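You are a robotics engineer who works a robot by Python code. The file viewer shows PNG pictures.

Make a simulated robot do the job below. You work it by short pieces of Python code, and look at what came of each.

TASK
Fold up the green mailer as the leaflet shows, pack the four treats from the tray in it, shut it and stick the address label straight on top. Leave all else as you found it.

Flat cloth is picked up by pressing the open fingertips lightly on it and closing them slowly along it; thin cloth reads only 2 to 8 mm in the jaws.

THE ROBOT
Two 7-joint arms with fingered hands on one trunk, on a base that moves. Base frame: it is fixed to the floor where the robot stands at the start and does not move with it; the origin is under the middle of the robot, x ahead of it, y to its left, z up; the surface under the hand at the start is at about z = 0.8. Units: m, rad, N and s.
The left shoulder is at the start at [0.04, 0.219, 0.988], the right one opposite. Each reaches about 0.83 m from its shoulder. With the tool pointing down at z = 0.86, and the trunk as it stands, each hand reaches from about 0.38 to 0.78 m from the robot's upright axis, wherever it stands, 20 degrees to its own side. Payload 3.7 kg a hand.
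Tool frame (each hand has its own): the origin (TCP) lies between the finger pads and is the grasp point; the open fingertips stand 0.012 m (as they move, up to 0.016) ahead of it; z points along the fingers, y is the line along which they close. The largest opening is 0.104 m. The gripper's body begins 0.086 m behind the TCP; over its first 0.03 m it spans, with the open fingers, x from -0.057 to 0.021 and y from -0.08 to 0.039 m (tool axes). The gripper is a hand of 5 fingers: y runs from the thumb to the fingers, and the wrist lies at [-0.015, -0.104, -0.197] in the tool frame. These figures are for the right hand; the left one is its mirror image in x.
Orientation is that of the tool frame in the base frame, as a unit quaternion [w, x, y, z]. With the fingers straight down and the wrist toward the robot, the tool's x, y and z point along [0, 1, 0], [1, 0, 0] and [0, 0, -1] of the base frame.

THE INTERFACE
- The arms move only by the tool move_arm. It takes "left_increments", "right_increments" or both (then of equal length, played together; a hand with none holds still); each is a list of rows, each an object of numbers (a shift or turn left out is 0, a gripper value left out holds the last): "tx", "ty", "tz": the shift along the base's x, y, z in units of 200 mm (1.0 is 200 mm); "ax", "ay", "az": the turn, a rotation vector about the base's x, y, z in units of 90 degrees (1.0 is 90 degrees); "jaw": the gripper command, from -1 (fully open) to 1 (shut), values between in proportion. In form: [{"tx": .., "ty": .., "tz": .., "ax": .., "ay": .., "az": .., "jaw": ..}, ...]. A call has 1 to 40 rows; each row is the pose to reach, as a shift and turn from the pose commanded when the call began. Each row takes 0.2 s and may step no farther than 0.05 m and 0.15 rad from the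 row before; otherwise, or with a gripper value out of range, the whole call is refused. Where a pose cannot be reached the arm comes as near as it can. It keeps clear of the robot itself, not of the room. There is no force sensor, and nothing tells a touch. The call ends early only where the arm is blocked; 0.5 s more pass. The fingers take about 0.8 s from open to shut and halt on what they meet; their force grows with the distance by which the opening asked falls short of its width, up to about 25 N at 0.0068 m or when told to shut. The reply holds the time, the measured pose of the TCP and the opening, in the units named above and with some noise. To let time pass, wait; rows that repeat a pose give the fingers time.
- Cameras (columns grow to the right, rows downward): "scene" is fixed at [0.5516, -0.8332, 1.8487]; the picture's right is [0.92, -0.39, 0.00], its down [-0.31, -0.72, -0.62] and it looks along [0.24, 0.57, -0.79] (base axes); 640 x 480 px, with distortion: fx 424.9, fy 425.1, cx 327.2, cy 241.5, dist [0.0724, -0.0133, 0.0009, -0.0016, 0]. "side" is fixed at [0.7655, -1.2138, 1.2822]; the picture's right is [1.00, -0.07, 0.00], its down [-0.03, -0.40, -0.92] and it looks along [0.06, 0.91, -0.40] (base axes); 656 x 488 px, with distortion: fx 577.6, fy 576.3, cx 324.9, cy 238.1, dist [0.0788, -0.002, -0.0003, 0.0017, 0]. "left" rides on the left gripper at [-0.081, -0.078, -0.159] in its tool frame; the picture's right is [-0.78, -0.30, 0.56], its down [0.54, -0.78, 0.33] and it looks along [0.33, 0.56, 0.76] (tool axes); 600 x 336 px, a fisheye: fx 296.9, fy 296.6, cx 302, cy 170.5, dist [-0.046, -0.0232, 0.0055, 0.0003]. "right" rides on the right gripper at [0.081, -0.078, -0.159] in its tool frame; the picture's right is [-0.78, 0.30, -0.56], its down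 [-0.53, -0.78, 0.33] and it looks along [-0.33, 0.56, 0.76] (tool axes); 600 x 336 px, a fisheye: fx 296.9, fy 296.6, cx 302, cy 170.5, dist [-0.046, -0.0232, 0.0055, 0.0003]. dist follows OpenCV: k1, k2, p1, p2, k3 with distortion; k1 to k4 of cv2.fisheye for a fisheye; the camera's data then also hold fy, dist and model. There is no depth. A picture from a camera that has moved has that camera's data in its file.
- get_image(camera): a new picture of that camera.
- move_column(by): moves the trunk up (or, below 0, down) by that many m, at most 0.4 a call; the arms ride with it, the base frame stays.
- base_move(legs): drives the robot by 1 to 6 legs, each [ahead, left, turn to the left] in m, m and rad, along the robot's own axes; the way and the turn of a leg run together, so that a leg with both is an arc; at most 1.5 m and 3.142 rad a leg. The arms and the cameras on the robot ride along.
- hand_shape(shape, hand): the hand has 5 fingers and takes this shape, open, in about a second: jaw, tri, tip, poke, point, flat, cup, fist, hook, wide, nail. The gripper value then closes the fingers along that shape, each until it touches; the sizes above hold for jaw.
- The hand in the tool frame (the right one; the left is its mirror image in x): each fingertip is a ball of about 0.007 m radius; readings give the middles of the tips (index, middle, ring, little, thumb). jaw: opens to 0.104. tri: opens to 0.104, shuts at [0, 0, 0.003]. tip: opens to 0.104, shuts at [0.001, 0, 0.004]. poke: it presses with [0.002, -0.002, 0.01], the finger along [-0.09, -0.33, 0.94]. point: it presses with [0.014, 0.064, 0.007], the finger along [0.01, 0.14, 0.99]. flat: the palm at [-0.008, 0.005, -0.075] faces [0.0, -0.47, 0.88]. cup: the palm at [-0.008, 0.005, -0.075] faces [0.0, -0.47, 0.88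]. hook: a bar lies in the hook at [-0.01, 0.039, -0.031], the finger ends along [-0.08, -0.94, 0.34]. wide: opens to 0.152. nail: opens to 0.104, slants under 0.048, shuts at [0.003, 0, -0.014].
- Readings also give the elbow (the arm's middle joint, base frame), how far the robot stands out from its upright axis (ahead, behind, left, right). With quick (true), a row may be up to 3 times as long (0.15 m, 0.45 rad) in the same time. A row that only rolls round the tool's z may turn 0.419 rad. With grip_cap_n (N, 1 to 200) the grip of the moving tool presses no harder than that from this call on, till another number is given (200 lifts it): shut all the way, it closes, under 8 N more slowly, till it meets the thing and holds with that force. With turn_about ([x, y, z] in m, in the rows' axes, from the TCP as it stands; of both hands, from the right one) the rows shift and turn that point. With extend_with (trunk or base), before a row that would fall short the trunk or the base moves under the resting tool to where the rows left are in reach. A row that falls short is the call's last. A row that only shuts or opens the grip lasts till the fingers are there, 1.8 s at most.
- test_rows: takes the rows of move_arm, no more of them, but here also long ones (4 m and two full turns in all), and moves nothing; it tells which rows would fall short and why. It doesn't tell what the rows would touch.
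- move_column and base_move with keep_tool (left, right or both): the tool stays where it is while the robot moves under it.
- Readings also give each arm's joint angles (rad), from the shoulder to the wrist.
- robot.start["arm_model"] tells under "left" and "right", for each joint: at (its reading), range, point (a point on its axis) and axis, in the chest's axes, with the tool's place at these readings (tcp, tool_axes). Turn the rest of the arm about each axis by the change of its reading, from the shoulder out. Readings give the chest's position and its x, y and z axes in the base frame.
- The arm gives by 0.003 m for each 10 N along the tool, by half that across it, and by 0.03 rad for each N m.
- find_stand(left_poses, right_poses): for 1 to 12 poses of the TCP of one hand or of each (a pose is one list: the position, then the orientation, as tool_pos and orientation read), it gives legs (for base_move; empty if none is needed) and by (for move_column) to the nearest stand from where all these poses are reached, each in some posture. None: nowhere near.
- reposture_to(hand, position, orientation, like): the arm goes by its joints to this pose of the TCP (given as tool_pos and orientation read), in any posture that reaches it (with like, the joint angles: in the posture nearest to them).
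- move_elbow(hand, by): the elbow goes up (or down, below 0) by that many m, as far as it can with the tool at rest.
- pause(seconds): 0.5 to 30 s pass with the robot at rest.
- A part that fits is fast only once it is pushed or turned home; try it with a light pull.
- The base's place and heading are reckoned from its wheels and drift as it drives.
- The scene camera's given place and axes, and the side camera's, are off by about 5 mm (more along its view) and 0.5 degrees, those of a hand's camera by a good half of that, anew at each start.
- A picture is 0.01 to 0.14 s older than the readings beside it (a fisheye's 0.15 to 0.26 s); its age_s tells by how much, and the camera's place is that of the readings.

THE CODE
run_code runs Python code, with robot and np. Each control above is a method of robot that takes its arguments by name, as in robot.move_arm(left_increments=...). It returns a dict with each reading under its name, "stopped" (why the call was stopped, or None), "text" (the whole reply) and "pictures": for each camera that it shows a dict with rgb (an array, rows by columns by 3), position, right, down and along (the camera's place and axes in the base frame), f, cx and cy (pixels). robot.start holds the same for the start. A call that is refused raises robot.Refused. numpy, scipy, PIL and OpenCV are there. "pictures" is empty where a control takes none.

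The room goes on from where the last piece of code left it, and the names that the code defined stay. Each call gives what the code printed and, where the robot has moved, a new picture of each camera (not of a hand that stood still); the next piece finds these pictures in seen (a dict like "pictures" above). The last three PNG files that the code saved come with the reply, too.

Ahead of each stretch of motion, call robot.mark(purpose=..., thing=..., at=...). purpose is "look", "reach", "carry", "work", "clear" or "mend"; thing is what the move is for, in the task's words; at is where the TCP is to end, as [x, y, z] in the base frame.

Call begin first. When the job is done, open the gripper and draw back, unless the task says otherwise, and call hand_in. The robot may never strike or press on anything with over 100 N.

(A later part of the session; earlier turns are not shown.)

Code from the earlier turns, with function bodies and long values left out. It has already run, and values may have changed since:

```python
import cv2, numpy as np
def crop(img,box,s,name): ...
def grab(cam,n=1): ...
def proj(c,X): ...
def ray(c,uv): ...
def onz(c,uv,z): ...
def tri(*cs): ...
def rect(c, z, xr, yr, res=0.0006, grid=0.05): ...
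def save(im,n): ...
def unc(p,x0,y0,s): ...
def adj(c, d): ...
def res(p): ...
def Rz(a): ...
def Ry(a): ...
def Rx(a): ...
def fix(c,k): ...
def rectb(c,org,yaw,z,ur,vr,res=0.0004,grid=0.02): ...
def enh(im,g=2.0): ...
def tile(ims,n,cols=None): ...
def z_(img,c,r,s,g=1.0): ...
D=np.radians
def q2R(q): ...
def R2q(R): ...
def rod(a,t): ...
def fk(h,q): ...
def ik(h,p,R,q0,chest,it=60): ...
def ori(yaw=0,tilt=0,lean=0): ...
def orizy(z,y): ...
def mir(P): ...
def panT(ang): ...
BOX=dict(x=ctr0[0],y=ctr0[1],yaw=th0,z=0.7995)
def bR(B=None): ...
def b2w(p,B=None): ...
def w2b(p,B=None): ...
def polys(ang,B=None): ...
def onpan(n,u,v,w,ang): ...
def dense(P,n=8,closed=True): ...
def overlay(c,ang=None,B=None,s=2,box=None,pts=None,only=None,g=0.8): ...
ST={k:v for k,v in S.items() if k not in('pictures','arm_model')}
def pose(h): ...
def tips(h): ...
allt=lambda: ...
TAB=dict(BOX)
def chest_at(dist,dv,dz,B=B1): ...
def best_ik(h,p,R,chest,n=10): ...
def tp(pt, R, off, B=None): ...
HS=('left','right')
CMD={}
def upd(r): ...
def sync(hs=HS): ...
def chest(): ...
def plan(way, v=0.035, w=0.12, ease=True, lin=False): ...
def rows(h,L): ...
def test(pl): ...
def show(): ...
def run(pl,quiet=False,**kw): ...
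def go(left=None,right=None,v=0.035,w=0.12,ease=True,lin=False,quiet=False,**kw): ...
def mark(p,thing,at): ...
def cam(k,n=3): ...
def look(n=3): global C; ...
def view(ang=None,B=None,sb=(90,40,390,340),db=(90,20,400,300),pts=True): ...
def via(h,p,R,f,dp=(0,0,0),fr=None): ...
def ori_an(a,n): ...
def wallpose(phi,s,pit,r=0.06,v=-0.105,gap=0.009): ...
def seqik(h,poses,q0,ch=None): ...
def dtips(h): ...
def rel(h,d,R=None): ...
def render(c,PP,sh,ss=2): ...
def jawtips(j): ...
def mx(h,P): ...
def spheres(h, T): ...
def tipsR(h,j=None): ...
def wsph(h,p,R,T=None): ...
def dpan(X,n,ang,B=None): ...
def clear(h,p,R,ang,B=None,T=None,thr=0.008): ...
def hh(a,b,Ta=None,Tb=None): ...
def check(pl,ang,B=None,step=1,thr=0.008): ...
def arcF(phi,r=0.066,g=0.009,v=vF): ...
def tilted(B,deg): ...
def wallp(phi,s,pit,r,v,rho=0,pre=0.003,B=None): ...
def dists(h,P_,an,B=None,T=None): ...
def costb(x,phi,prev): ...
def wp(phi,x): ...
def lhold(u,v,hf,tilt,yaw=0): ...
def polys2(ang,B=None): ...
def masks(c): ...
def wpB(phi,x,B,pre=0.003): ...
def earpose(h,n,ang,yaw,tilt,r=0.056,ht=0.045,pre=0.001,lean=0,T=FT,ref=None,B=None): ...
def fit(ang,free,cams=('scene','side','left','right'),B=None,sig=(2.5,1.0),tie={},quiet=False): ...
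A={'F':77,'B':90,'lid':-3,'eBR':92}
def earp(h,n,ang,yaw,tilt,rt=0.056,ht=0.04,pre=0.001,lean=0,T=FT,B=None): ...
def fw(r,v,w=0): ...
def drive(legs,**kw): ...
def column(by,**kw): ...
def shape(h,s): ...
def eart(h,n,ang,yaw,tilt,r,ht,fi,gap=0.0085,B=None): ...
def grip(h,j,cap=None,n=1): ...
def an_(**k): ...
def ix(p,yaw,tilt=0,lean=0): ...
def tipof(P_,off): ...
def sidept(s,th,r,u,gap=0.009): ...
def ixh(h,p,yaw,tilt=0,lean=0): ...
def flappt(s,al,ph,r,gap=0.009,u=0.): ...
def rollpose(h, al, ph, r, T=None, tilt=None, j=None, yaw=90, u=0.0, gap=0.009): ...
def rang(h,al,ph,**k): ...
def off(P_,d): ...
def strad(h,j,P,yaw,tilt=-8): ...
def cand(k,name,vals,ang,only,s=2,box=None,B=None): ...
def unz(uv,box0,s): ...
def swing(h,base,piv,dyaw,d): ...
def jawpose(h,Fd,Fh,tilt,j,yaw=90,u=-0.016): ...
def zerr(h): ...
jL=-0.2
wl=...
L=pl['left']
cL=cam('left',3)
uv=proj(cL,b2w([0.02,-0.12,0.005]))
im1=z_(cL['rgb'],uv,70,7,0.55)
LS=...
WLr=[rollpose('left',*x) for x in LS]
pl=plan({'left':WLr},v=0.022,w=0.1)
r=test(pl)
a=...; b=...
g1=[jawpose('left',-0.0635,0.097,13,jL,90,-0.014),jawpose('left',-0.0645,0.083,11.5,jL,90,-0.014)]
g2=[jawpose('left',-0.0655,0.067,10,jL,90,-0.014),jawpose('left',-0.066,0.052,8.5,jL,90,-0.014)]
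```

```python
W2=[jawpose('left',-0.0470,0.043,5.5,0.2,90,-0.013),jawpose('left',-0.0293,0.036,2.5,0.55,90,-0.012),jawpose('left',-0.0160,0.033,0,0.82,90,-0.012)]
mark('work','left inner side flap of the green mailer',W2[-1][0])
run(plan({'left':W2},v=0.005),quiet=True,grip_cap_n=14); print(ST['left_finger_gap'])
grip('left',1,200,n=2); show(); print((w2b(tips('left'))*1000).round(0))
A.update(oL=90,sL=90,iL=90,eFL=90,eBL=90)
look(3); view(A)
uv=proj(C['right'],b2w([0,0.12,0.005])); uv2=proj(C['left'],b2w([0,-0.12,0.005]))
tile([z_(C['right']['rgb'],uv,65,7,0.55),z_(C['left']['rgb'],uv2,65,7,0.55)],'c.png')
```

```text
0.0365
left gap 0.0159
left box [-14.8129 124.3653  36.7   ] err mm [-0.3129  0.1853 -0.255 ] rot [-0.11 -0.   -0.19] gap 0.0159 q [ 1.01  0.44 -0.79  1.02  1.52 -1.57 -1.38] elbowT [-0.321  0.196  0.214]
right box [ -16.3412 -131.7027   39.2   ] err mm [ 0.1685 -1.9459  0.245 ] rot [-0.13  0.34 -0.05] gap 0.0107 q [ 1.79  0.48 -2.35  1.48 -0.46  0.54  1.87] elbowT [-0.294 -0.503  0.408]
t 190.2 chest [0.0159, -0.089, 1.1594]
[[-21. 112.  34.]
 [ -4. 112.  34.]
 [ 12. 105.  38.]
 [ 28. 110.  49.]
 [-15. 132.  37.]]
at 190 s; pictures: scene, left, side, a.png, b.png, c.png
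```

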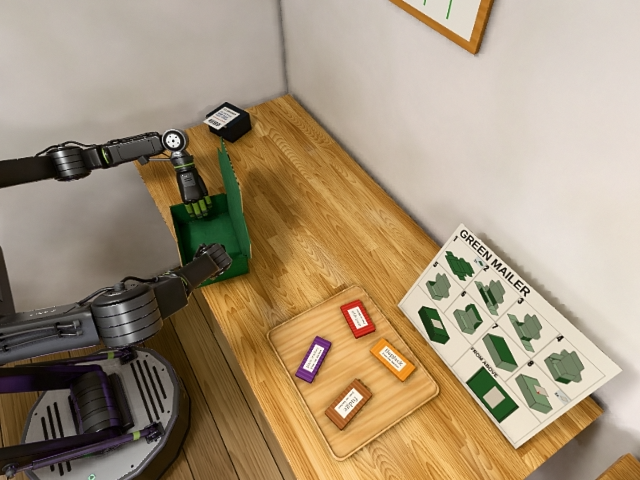

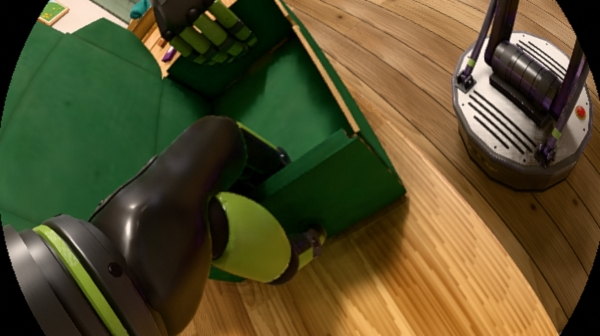

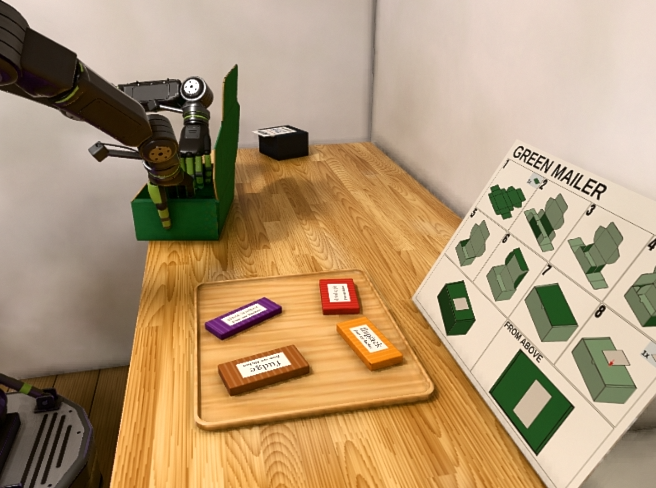

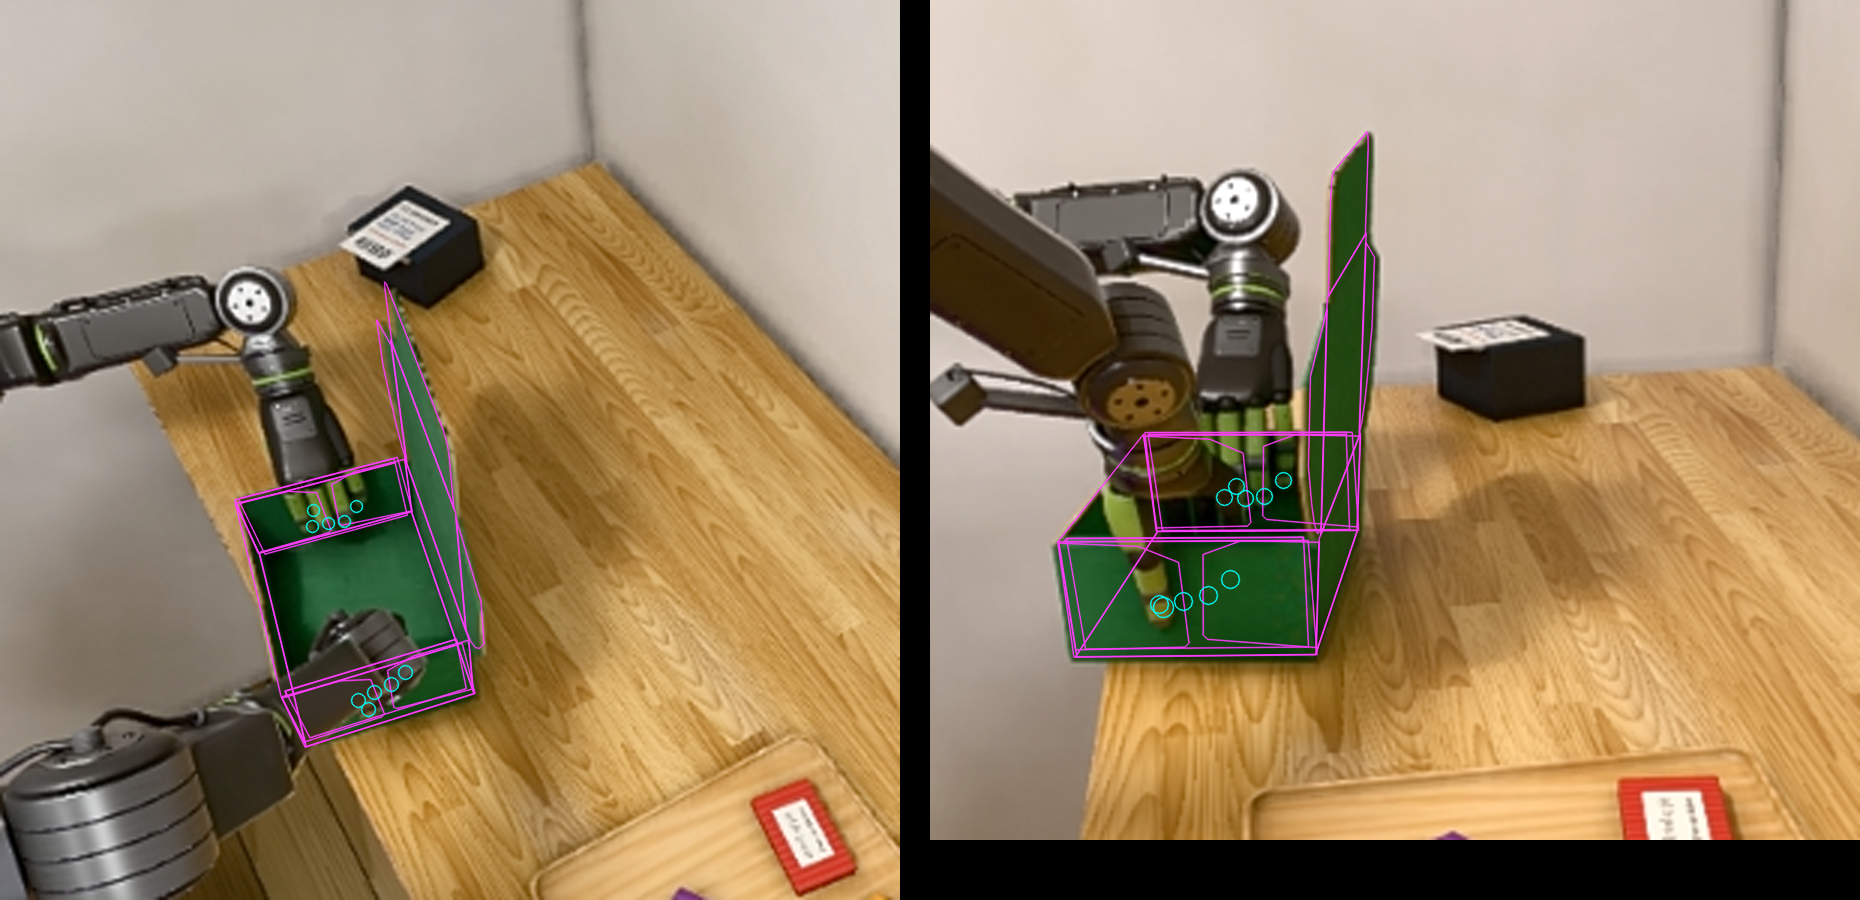

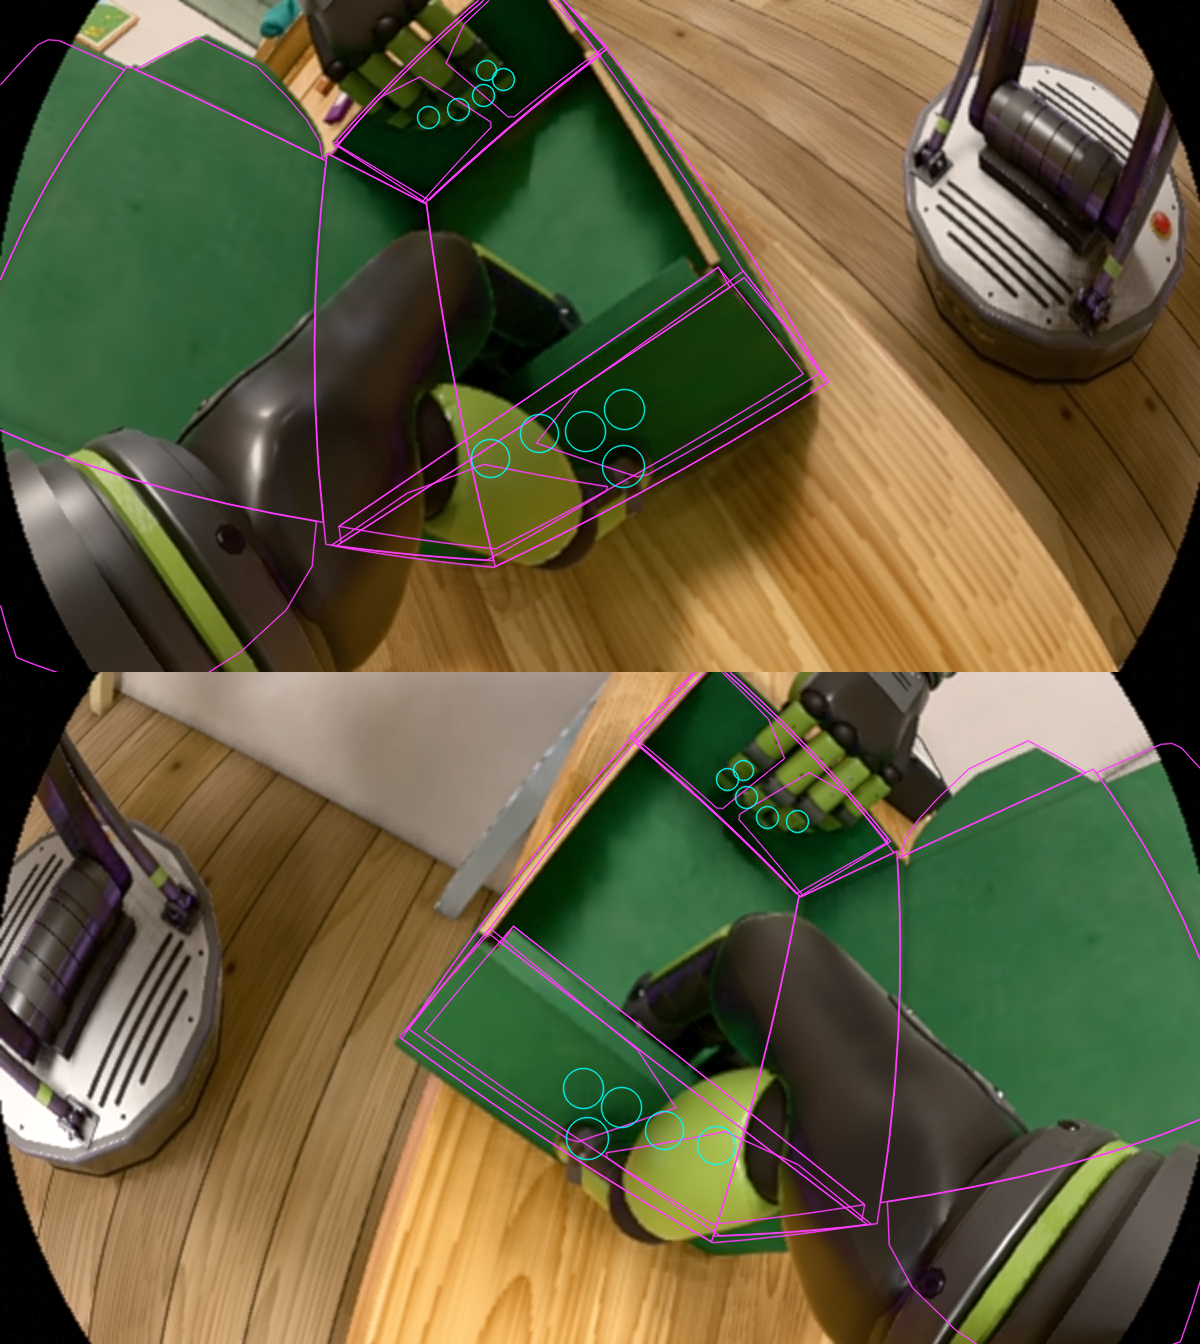

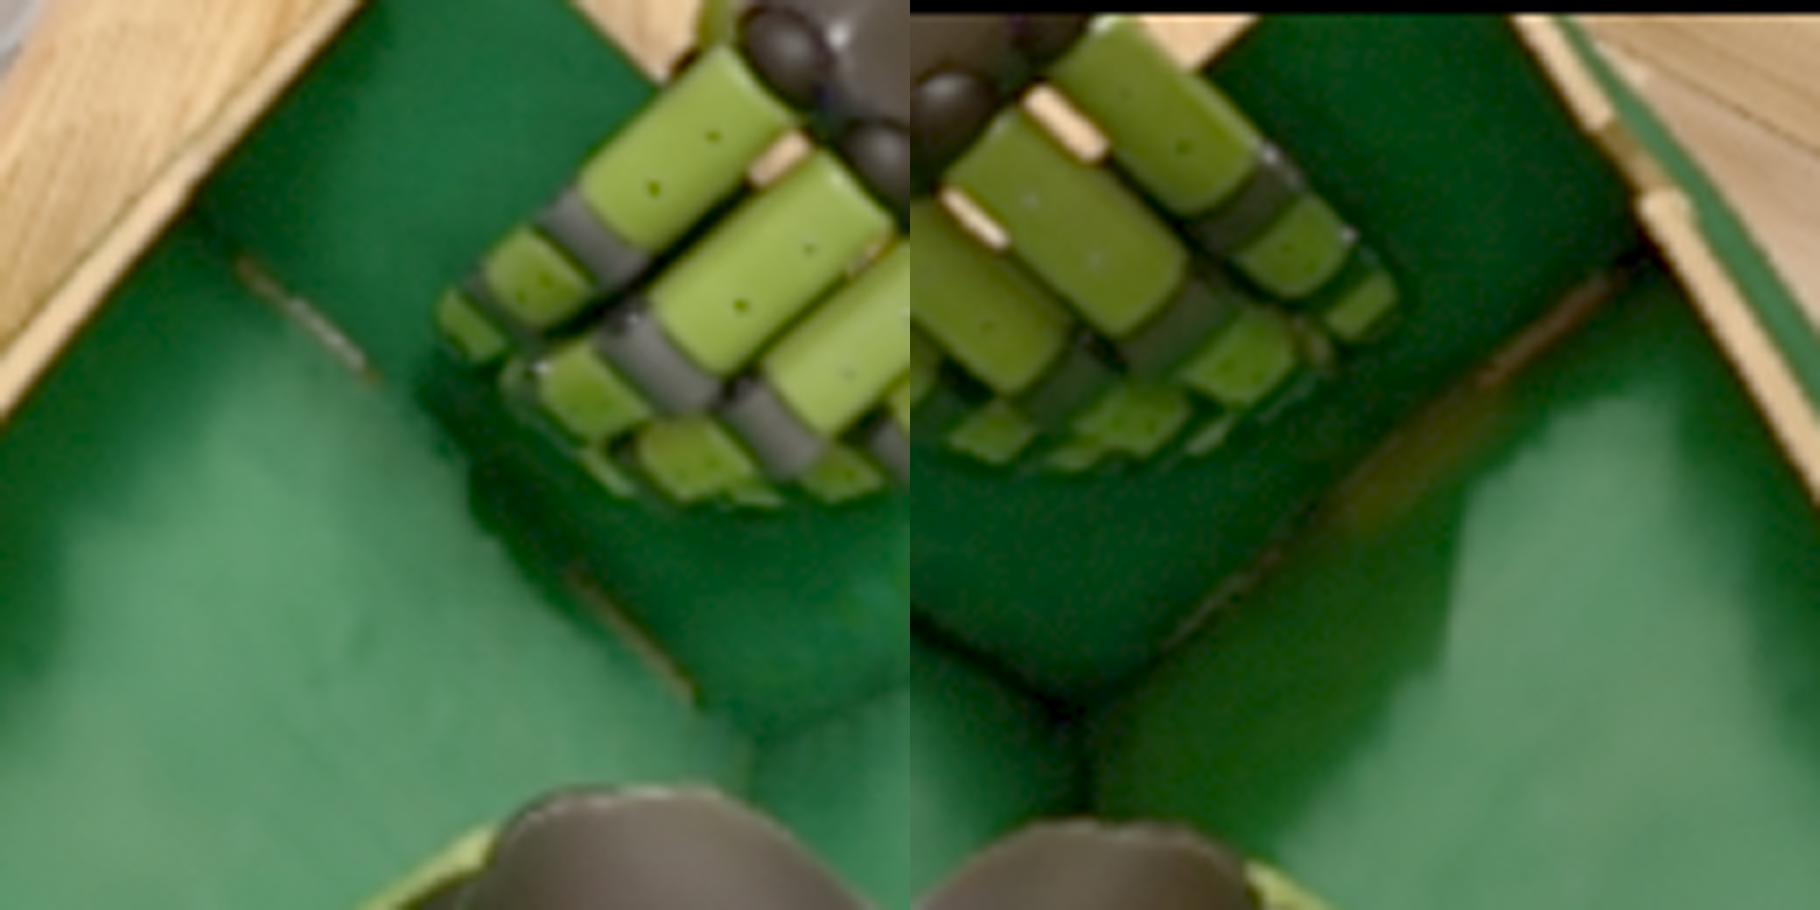

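```python
print({k:v for k,v in ST.items() if k not in('text',) and 'finger' not in k and 'joint' not in k})
look(6)
org=b2w([0,0,0],TAB)
for z in (0.825,):
    tile([rectb(C[k],org,TAB['yaw'],z,(-0.09,0.27),(-0.80,-0.44),res=0.0004,grid=0.02) for k in('scene','side')],'a.png')
tile([z_(C['side']['rgb'],(310,335),135,6,0.8)],'b.png')
```

```text
{'stopped': None, 't': 190.2, 'left_tool_pos': [0.5304, 0.1515, 0.8382], 'left_orientation': [0.001, 1.0, -0.017, 0.0], 'left_shape': 'jaw', 'left_elbow': [0.2552, 0.2942, 1.0153], 'right_tool_pos': [0.521, -0.1044, 0.8407], 'right_orientation': [-0.003, -0.019, 1.0, -0.001], 'right_shape': 'jaw', 'right_elbow': [0.3838, -0.3935, 1.2097], 'trunk travel left (down, up)': [-0.397, 0.074], 'robot x, y, heading': [0.0177, -0.0914, 0.146], 'stands out': [0.63, 0.345, 0.419, 0.433], 'chest position': [0.0159, -0.089, 1.1594], 'chest axes': [[0.9894, 0.1454, -0.0031], [-0.1454, 0.9894, -0.0002], [0.0031, 0.0007, 1.0]]}
at 190 s; pictures: a.png, b.png
```

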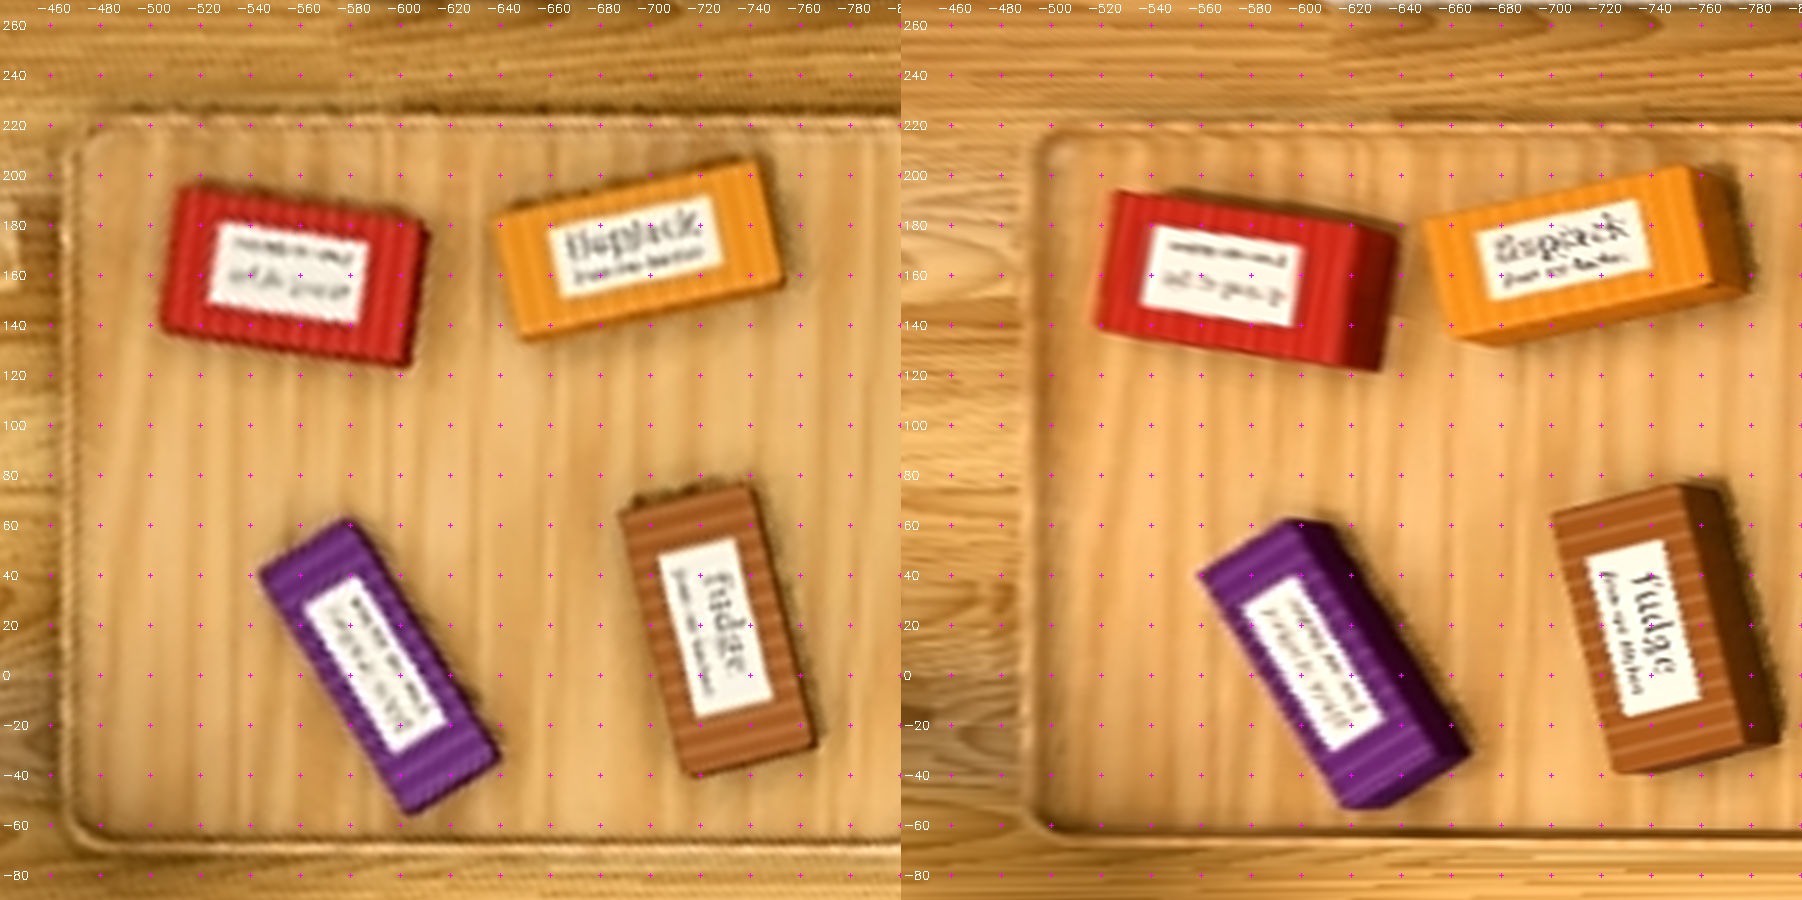

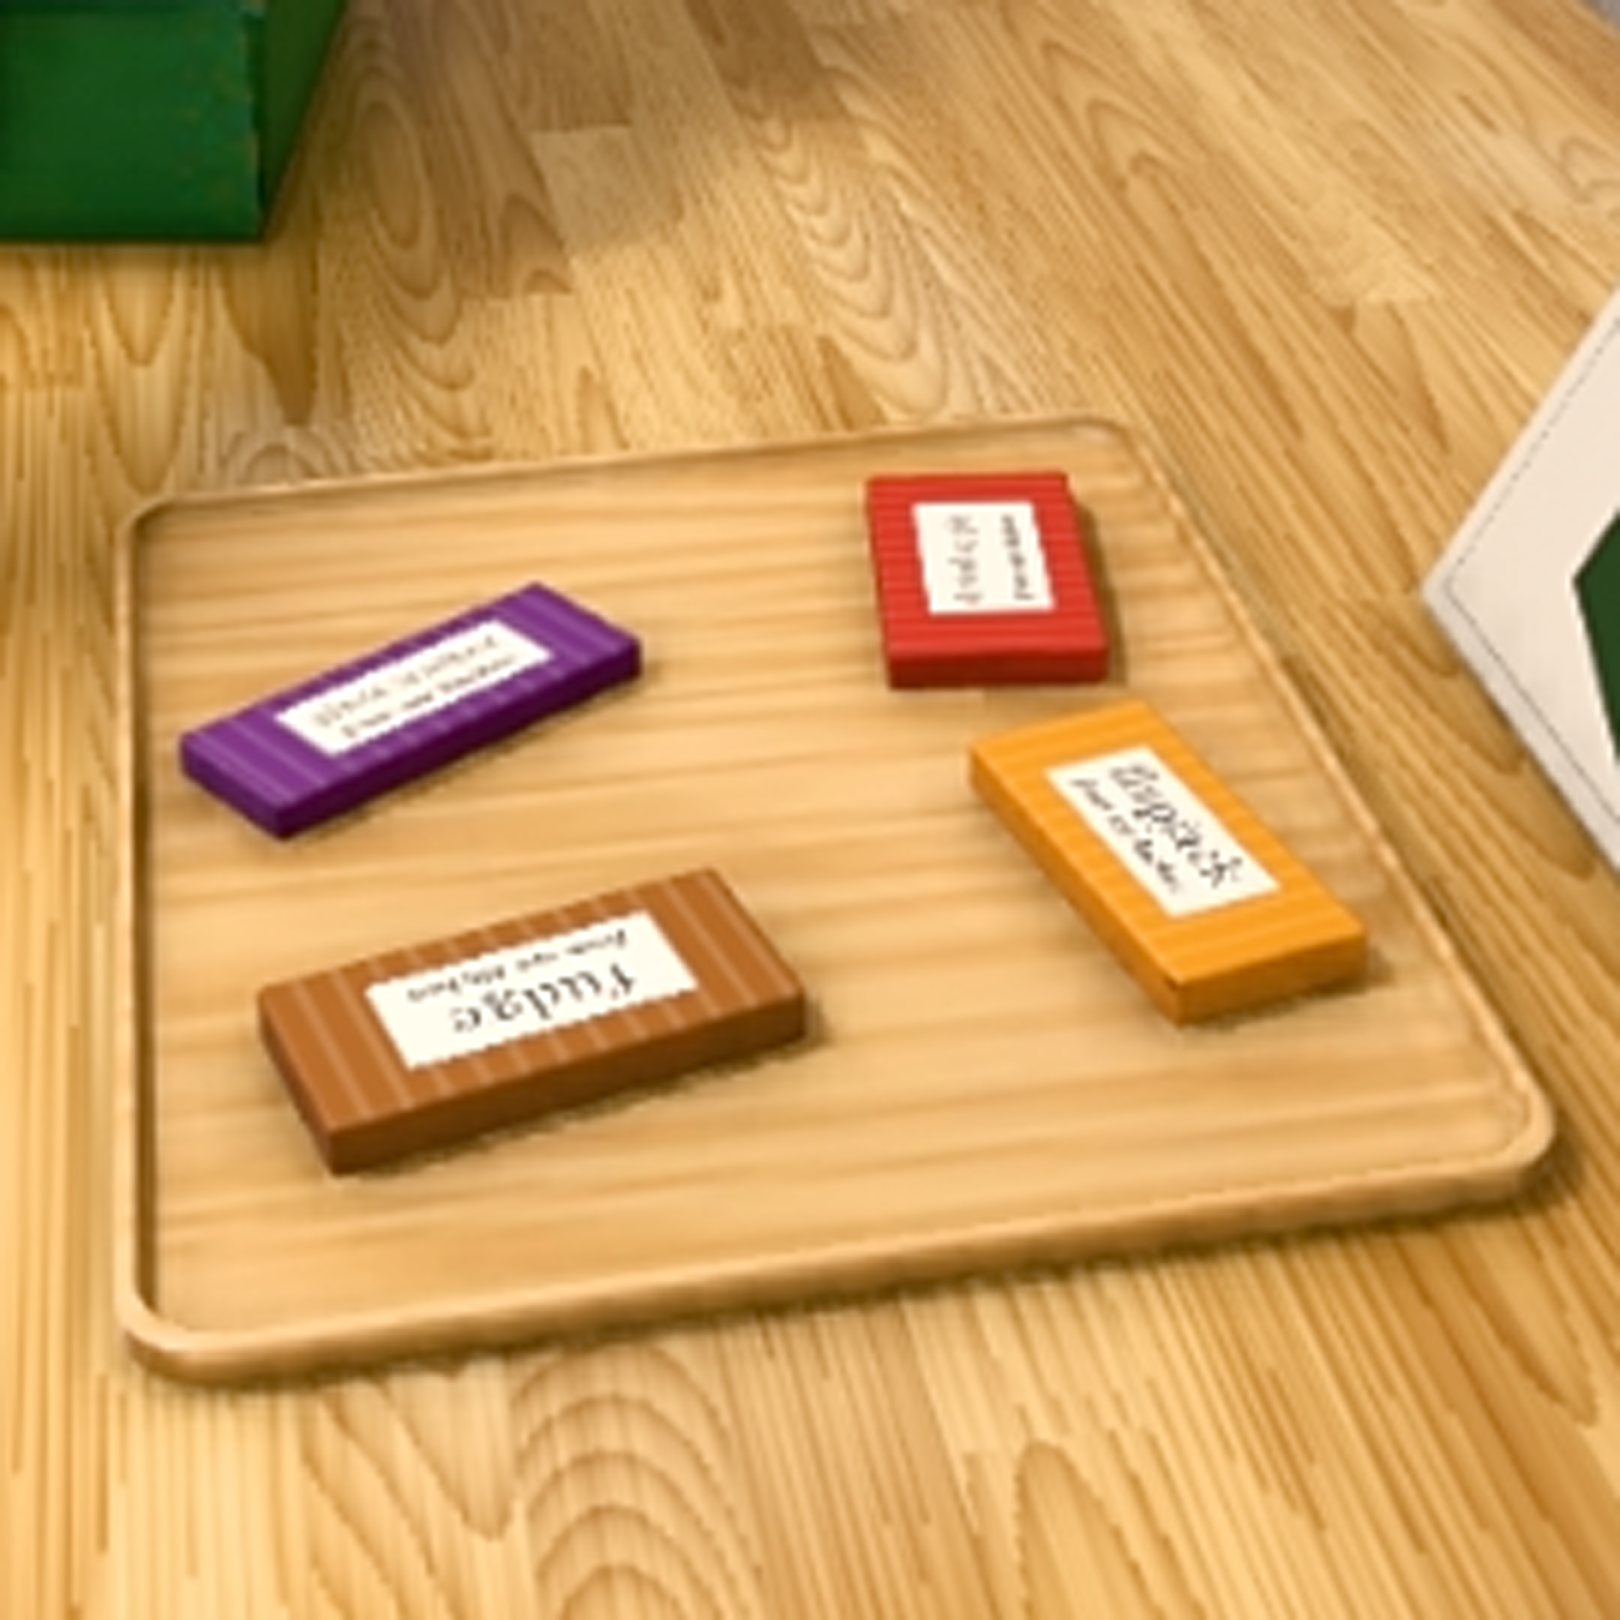

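```python
def rectT(c,z,ur,vr,res=0.0003): return rectb(c,org,TAB['yaw'],z,ur,vr,res=res,grid=0)
def whitebox(c,z,cen,half=0.055,res=0.0003):
    ur=(cen[0]-half,cen[0]+half); vr=(cen[1]-half,cen[1]+half); im=rectT(c,z,ur,vr,res).astype(float)
    mn=im.min(2); sat=(im.max(2)-mn)/np.maximum(im.max(2),1); m=((sat<0.27)&(mn>120)).astype(np.uint8)
    m=cv2.morphologyEx(m,cv2.MORPH_CLOSE,np.ones((25,25),np.uint8)); n,l,s,ce=cv2.connectedComponentsWithStats(m); k=1+s[1:,4].argmax()
    hull=cv2.convexHull(np.argwhere(l==k)[:,::-1].astype(np.int32)); mm=np.zeros_like(m); cv2.fillConvexPoly(mm,hull,1)
    P=np.argwhere(mm>0); Q=np.c_[ur[1]-P[:,0]*res,vr[1]-P[:,1]*res]; c0=Q.mean(0); w,V=np.linalg.eigh(np.cov((Q-c0).T))
    ang=np.degrees(np.arctan2(V[1,1],V[0,1]))%180
    return c0,ang,np.sqrt(12*w[::-1])
G0={'red':(0.161,-0.555),'orange':(0.171,-0.694),'purple':(0.004,-0.590),'brown':(0.020,-0.726)}
TR={}
for n,g in G0.items():
    o={k:whitebox(C[k],0.816,g) for k in('scene','side')}
    X,e=tri(*[(C[k],proj(C[k],b2w([o[k][0][0],o[k][0][1],0.816-0.8015],TAB))) for k in o])
    print(n,'T',(w2b(X,TAB)[:2]*1000).round(1),'z %.4f'%X[2],'err %.1f'%(e[0]*1000),[(round(o[k][1],1),(o[k][2]*1000).round(1).tolist()) for k in o])
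    TR[n]=dict(c=w2b(X,TAB)[:2],z=X[2],ang=np.mean([o[k][1] for k in o]))
# corner heights from the side picture (top and bottom of the near corner)
for n,top,bot in (('red',(1105,650),(1105,681)),('orange',(1178,990),(1178,1024)),('purple',(282,810),(282,838)),('brown',(333,1136),(333,1173))):
    f=lambda p:(np.array(p,float)+0.5)/6-0.5+np.array([310-135,335-135])
    Pt=onz(C['side'],f(top),TR[n]['z']); zs=np.linspace(0.795,0.82,251); d=[abs(proj(C['side'],[Pt[0],Pt[1],z])[1]-f(bot)[1]) for z in zs]
    print(n,'bottom z %.4f'%zs[np.argmin(d)],'corner T',(w2b(Pt,TAB)[:2]*1000).round(0))
SZ={'red':(0.097,0.057),'orange':(0.107,0.051),'purple':(0.113,0.041),'brown':(0.108,0.052)}
def tcorn(n,z=None):
    t=TR[n]; e=np.array([np.cos(D(t['ang'])),np.sin(D(t['ang']))]); f=np.array([-e[1],e[0]]); L,W_=SZ[n]
    return np.array([b2w(np.r_[t['c']+a*e*L/2+b*f*W_/2,(z or t['z'])-0.8015],TAB) for a,b in((1,1),(1,-1),(-1,-1),(-1,1))])
def drawp(c,Ps,s,box,g=0.85):
    im=overlay(c,None,None,s=s,box=box,g=g); x0,y0=(box[0],box[1]) if box else (0,0)
    for P in Ps:
        uv=(proj(c,dense(P))-[x0,y0]+0.5)*s-0.5
        for a_,b_ in zip(uv[:-1],uv[1:]):
            if abs(a_).max()<9000 and abs(b_).max()<9000: cv2.line(im,tuple((a_*16).astype(int).tolist()),tuple((b_*16).astype(int).tolist()),(0,255,255),1,cv2.LINE_AA,4)
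    return im
tile([drawp(C['scene'],[tcorn(n) for n in TR],6,(280,290,430,440)),drawp(C['side'],[tcorn(n) for n in TR],4,(190,250,420,420))],'a.png')
```

```text
red T [ 164.  -551.5] z 0.8156 err 0.2 [(np.float64(81.9), [58.8, 32.1]), (np.float64(81.2), [59.3, 32.6])]
orange T [ 174.5 -691.6] z 0.8157 err 0.1 [(np.float64(101.9), [63.2, 26.6]), (np.float64(101.8), [64.1, 27.3])]
purple T [   6.1 -586. ] z 0.8141 err 0.4 [(np.float64(32.0), [70.7, 27.2]), (np.float64(32.0), [70.4, 27.5])]
brown T [  20.5 -723.7] z 0.8157 err 0.5 [(np.float64(13.8), [65.5, 31.2]), (np.float64(13.8), [66.0, 31.7])]
red bottom z 0.8062 corner T [ 184. -608.]
orange bottom z 0.8066 corner T [ 161. -754.]
purple bottom z 0.8061 corner T [ -31. -638.]
brown bottom z 0.8062 corner T [ -26. -767.]
at 190 s; pictures: a.png
```

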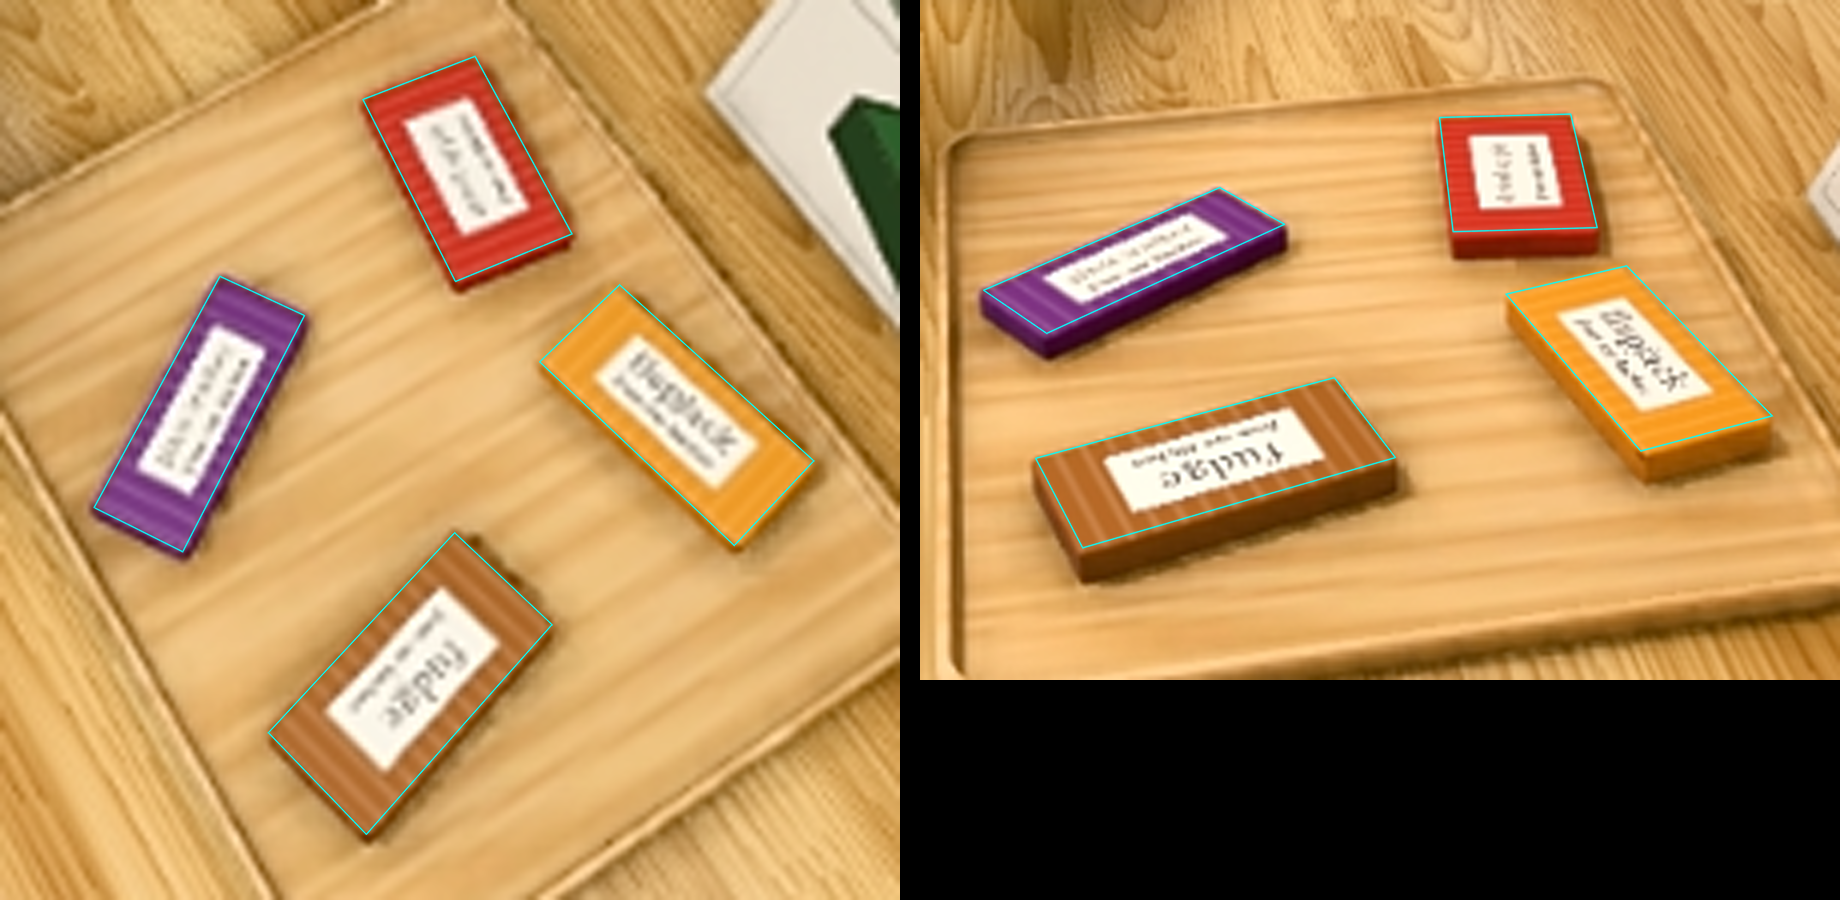

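```python
a,b=fit(A,['u','v','yaw','B'],('scene','side','left','right')); BOX.update(b); A['B']=a['B']
def mkB(u,v,yaw,dz=0):
    p=b2w([u,v,0],TAB); return dict(x=p[0],y=p[1],z=0.8015+dz,yaw=TAB['yaw']+D(yaw),pitch=0,roll=0)
def carry(h,B1,B0=None):
    B0=B0 or BOX; p,R=CMD[h]; return b2w(w2b(p,B0),B1),bR(B1)@bR(B0).T@R
c0=w2b([BOX['x'],BOX['y'],BOX['z']],TAB); y0=np.degrees(BOX['yaw']-TAB['yaw']); c1=np.array([-0.035,-0.20,0])
Bs=[mkB(*(c0+(c1-c0)*f)[:2],y0*(1-f),dz) for f,dz in((0.08,0.005),(0.5,0.008),(0.92,0.005),(1,-0.0005))]
pl=plan({h:[carry(h,B_) for B_ in Bs] for h in HS},v=0.02); r=test(pl)
if 'every row' in r['text']:
    mark('carry','green mailer',pl['right'][-1][0]); run(pl); BOX.update(mkB(*c1[:2],0))
    look(2); a,b=fit(A,['u','v','yaw','B'],('scene','side','left','right')); view(a,b)
```

```text
cost 102 {'B': '85.0(0)'} T mm [ -74.1 -114.2    0. ] yaw -10.70 pitch 0.0 roll 0.0
TEST 7 rows: every row is in reach
left fingertips at the last pose, as now bent (base frame): [[0.555, 0.053, 0.835], [0.572, 0.055, 0.836], [0.588, 0.053, 0.84], [0.603, 0.059, 0.852], [0.557, 0.073, 0.839]]
right fingertips at the last pose, as now bent (base frame): [[0.587, -0.174, 0.837], [0.603, -0.17, 0.838], [0.62, -0.167, 0.842], [0.635, -0.166, 0.853], [0.596, -0.19, 0.841]]
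left box [11.9954 43.8025 35.8   ] err mm [ 0.1916 -0.9743 -0.655 ] rot [-0.   -0.    0.01] gap 0.0099 q [ 1.02  0.32 -0.84  1.06  1.42 -1.4  -1.08] elbowT [-0.309  0.155  0.208]
right box [  59.8846 -208.3594   39.4   ] err mm [ 0.4522 -3.6978  0.945 ] rot [ 0.    0.   -0.18] gap 0.0107 q [ 1.61  0.51 -2.17  0.97 -0.46  1.05  1.5 ] elbowT [-0.291 -0.509  0.358]
t 192.6 chest [0.0184, -0.09, 1.1574]
cost 114 {'B': '85.4(0)'} T mm [ -33.9 -198.7    0. ] yaw -1.11 pitch 0.0 roll 0.0
at 193 s; pictures: scene, right, left, side, a.png, b.png
```

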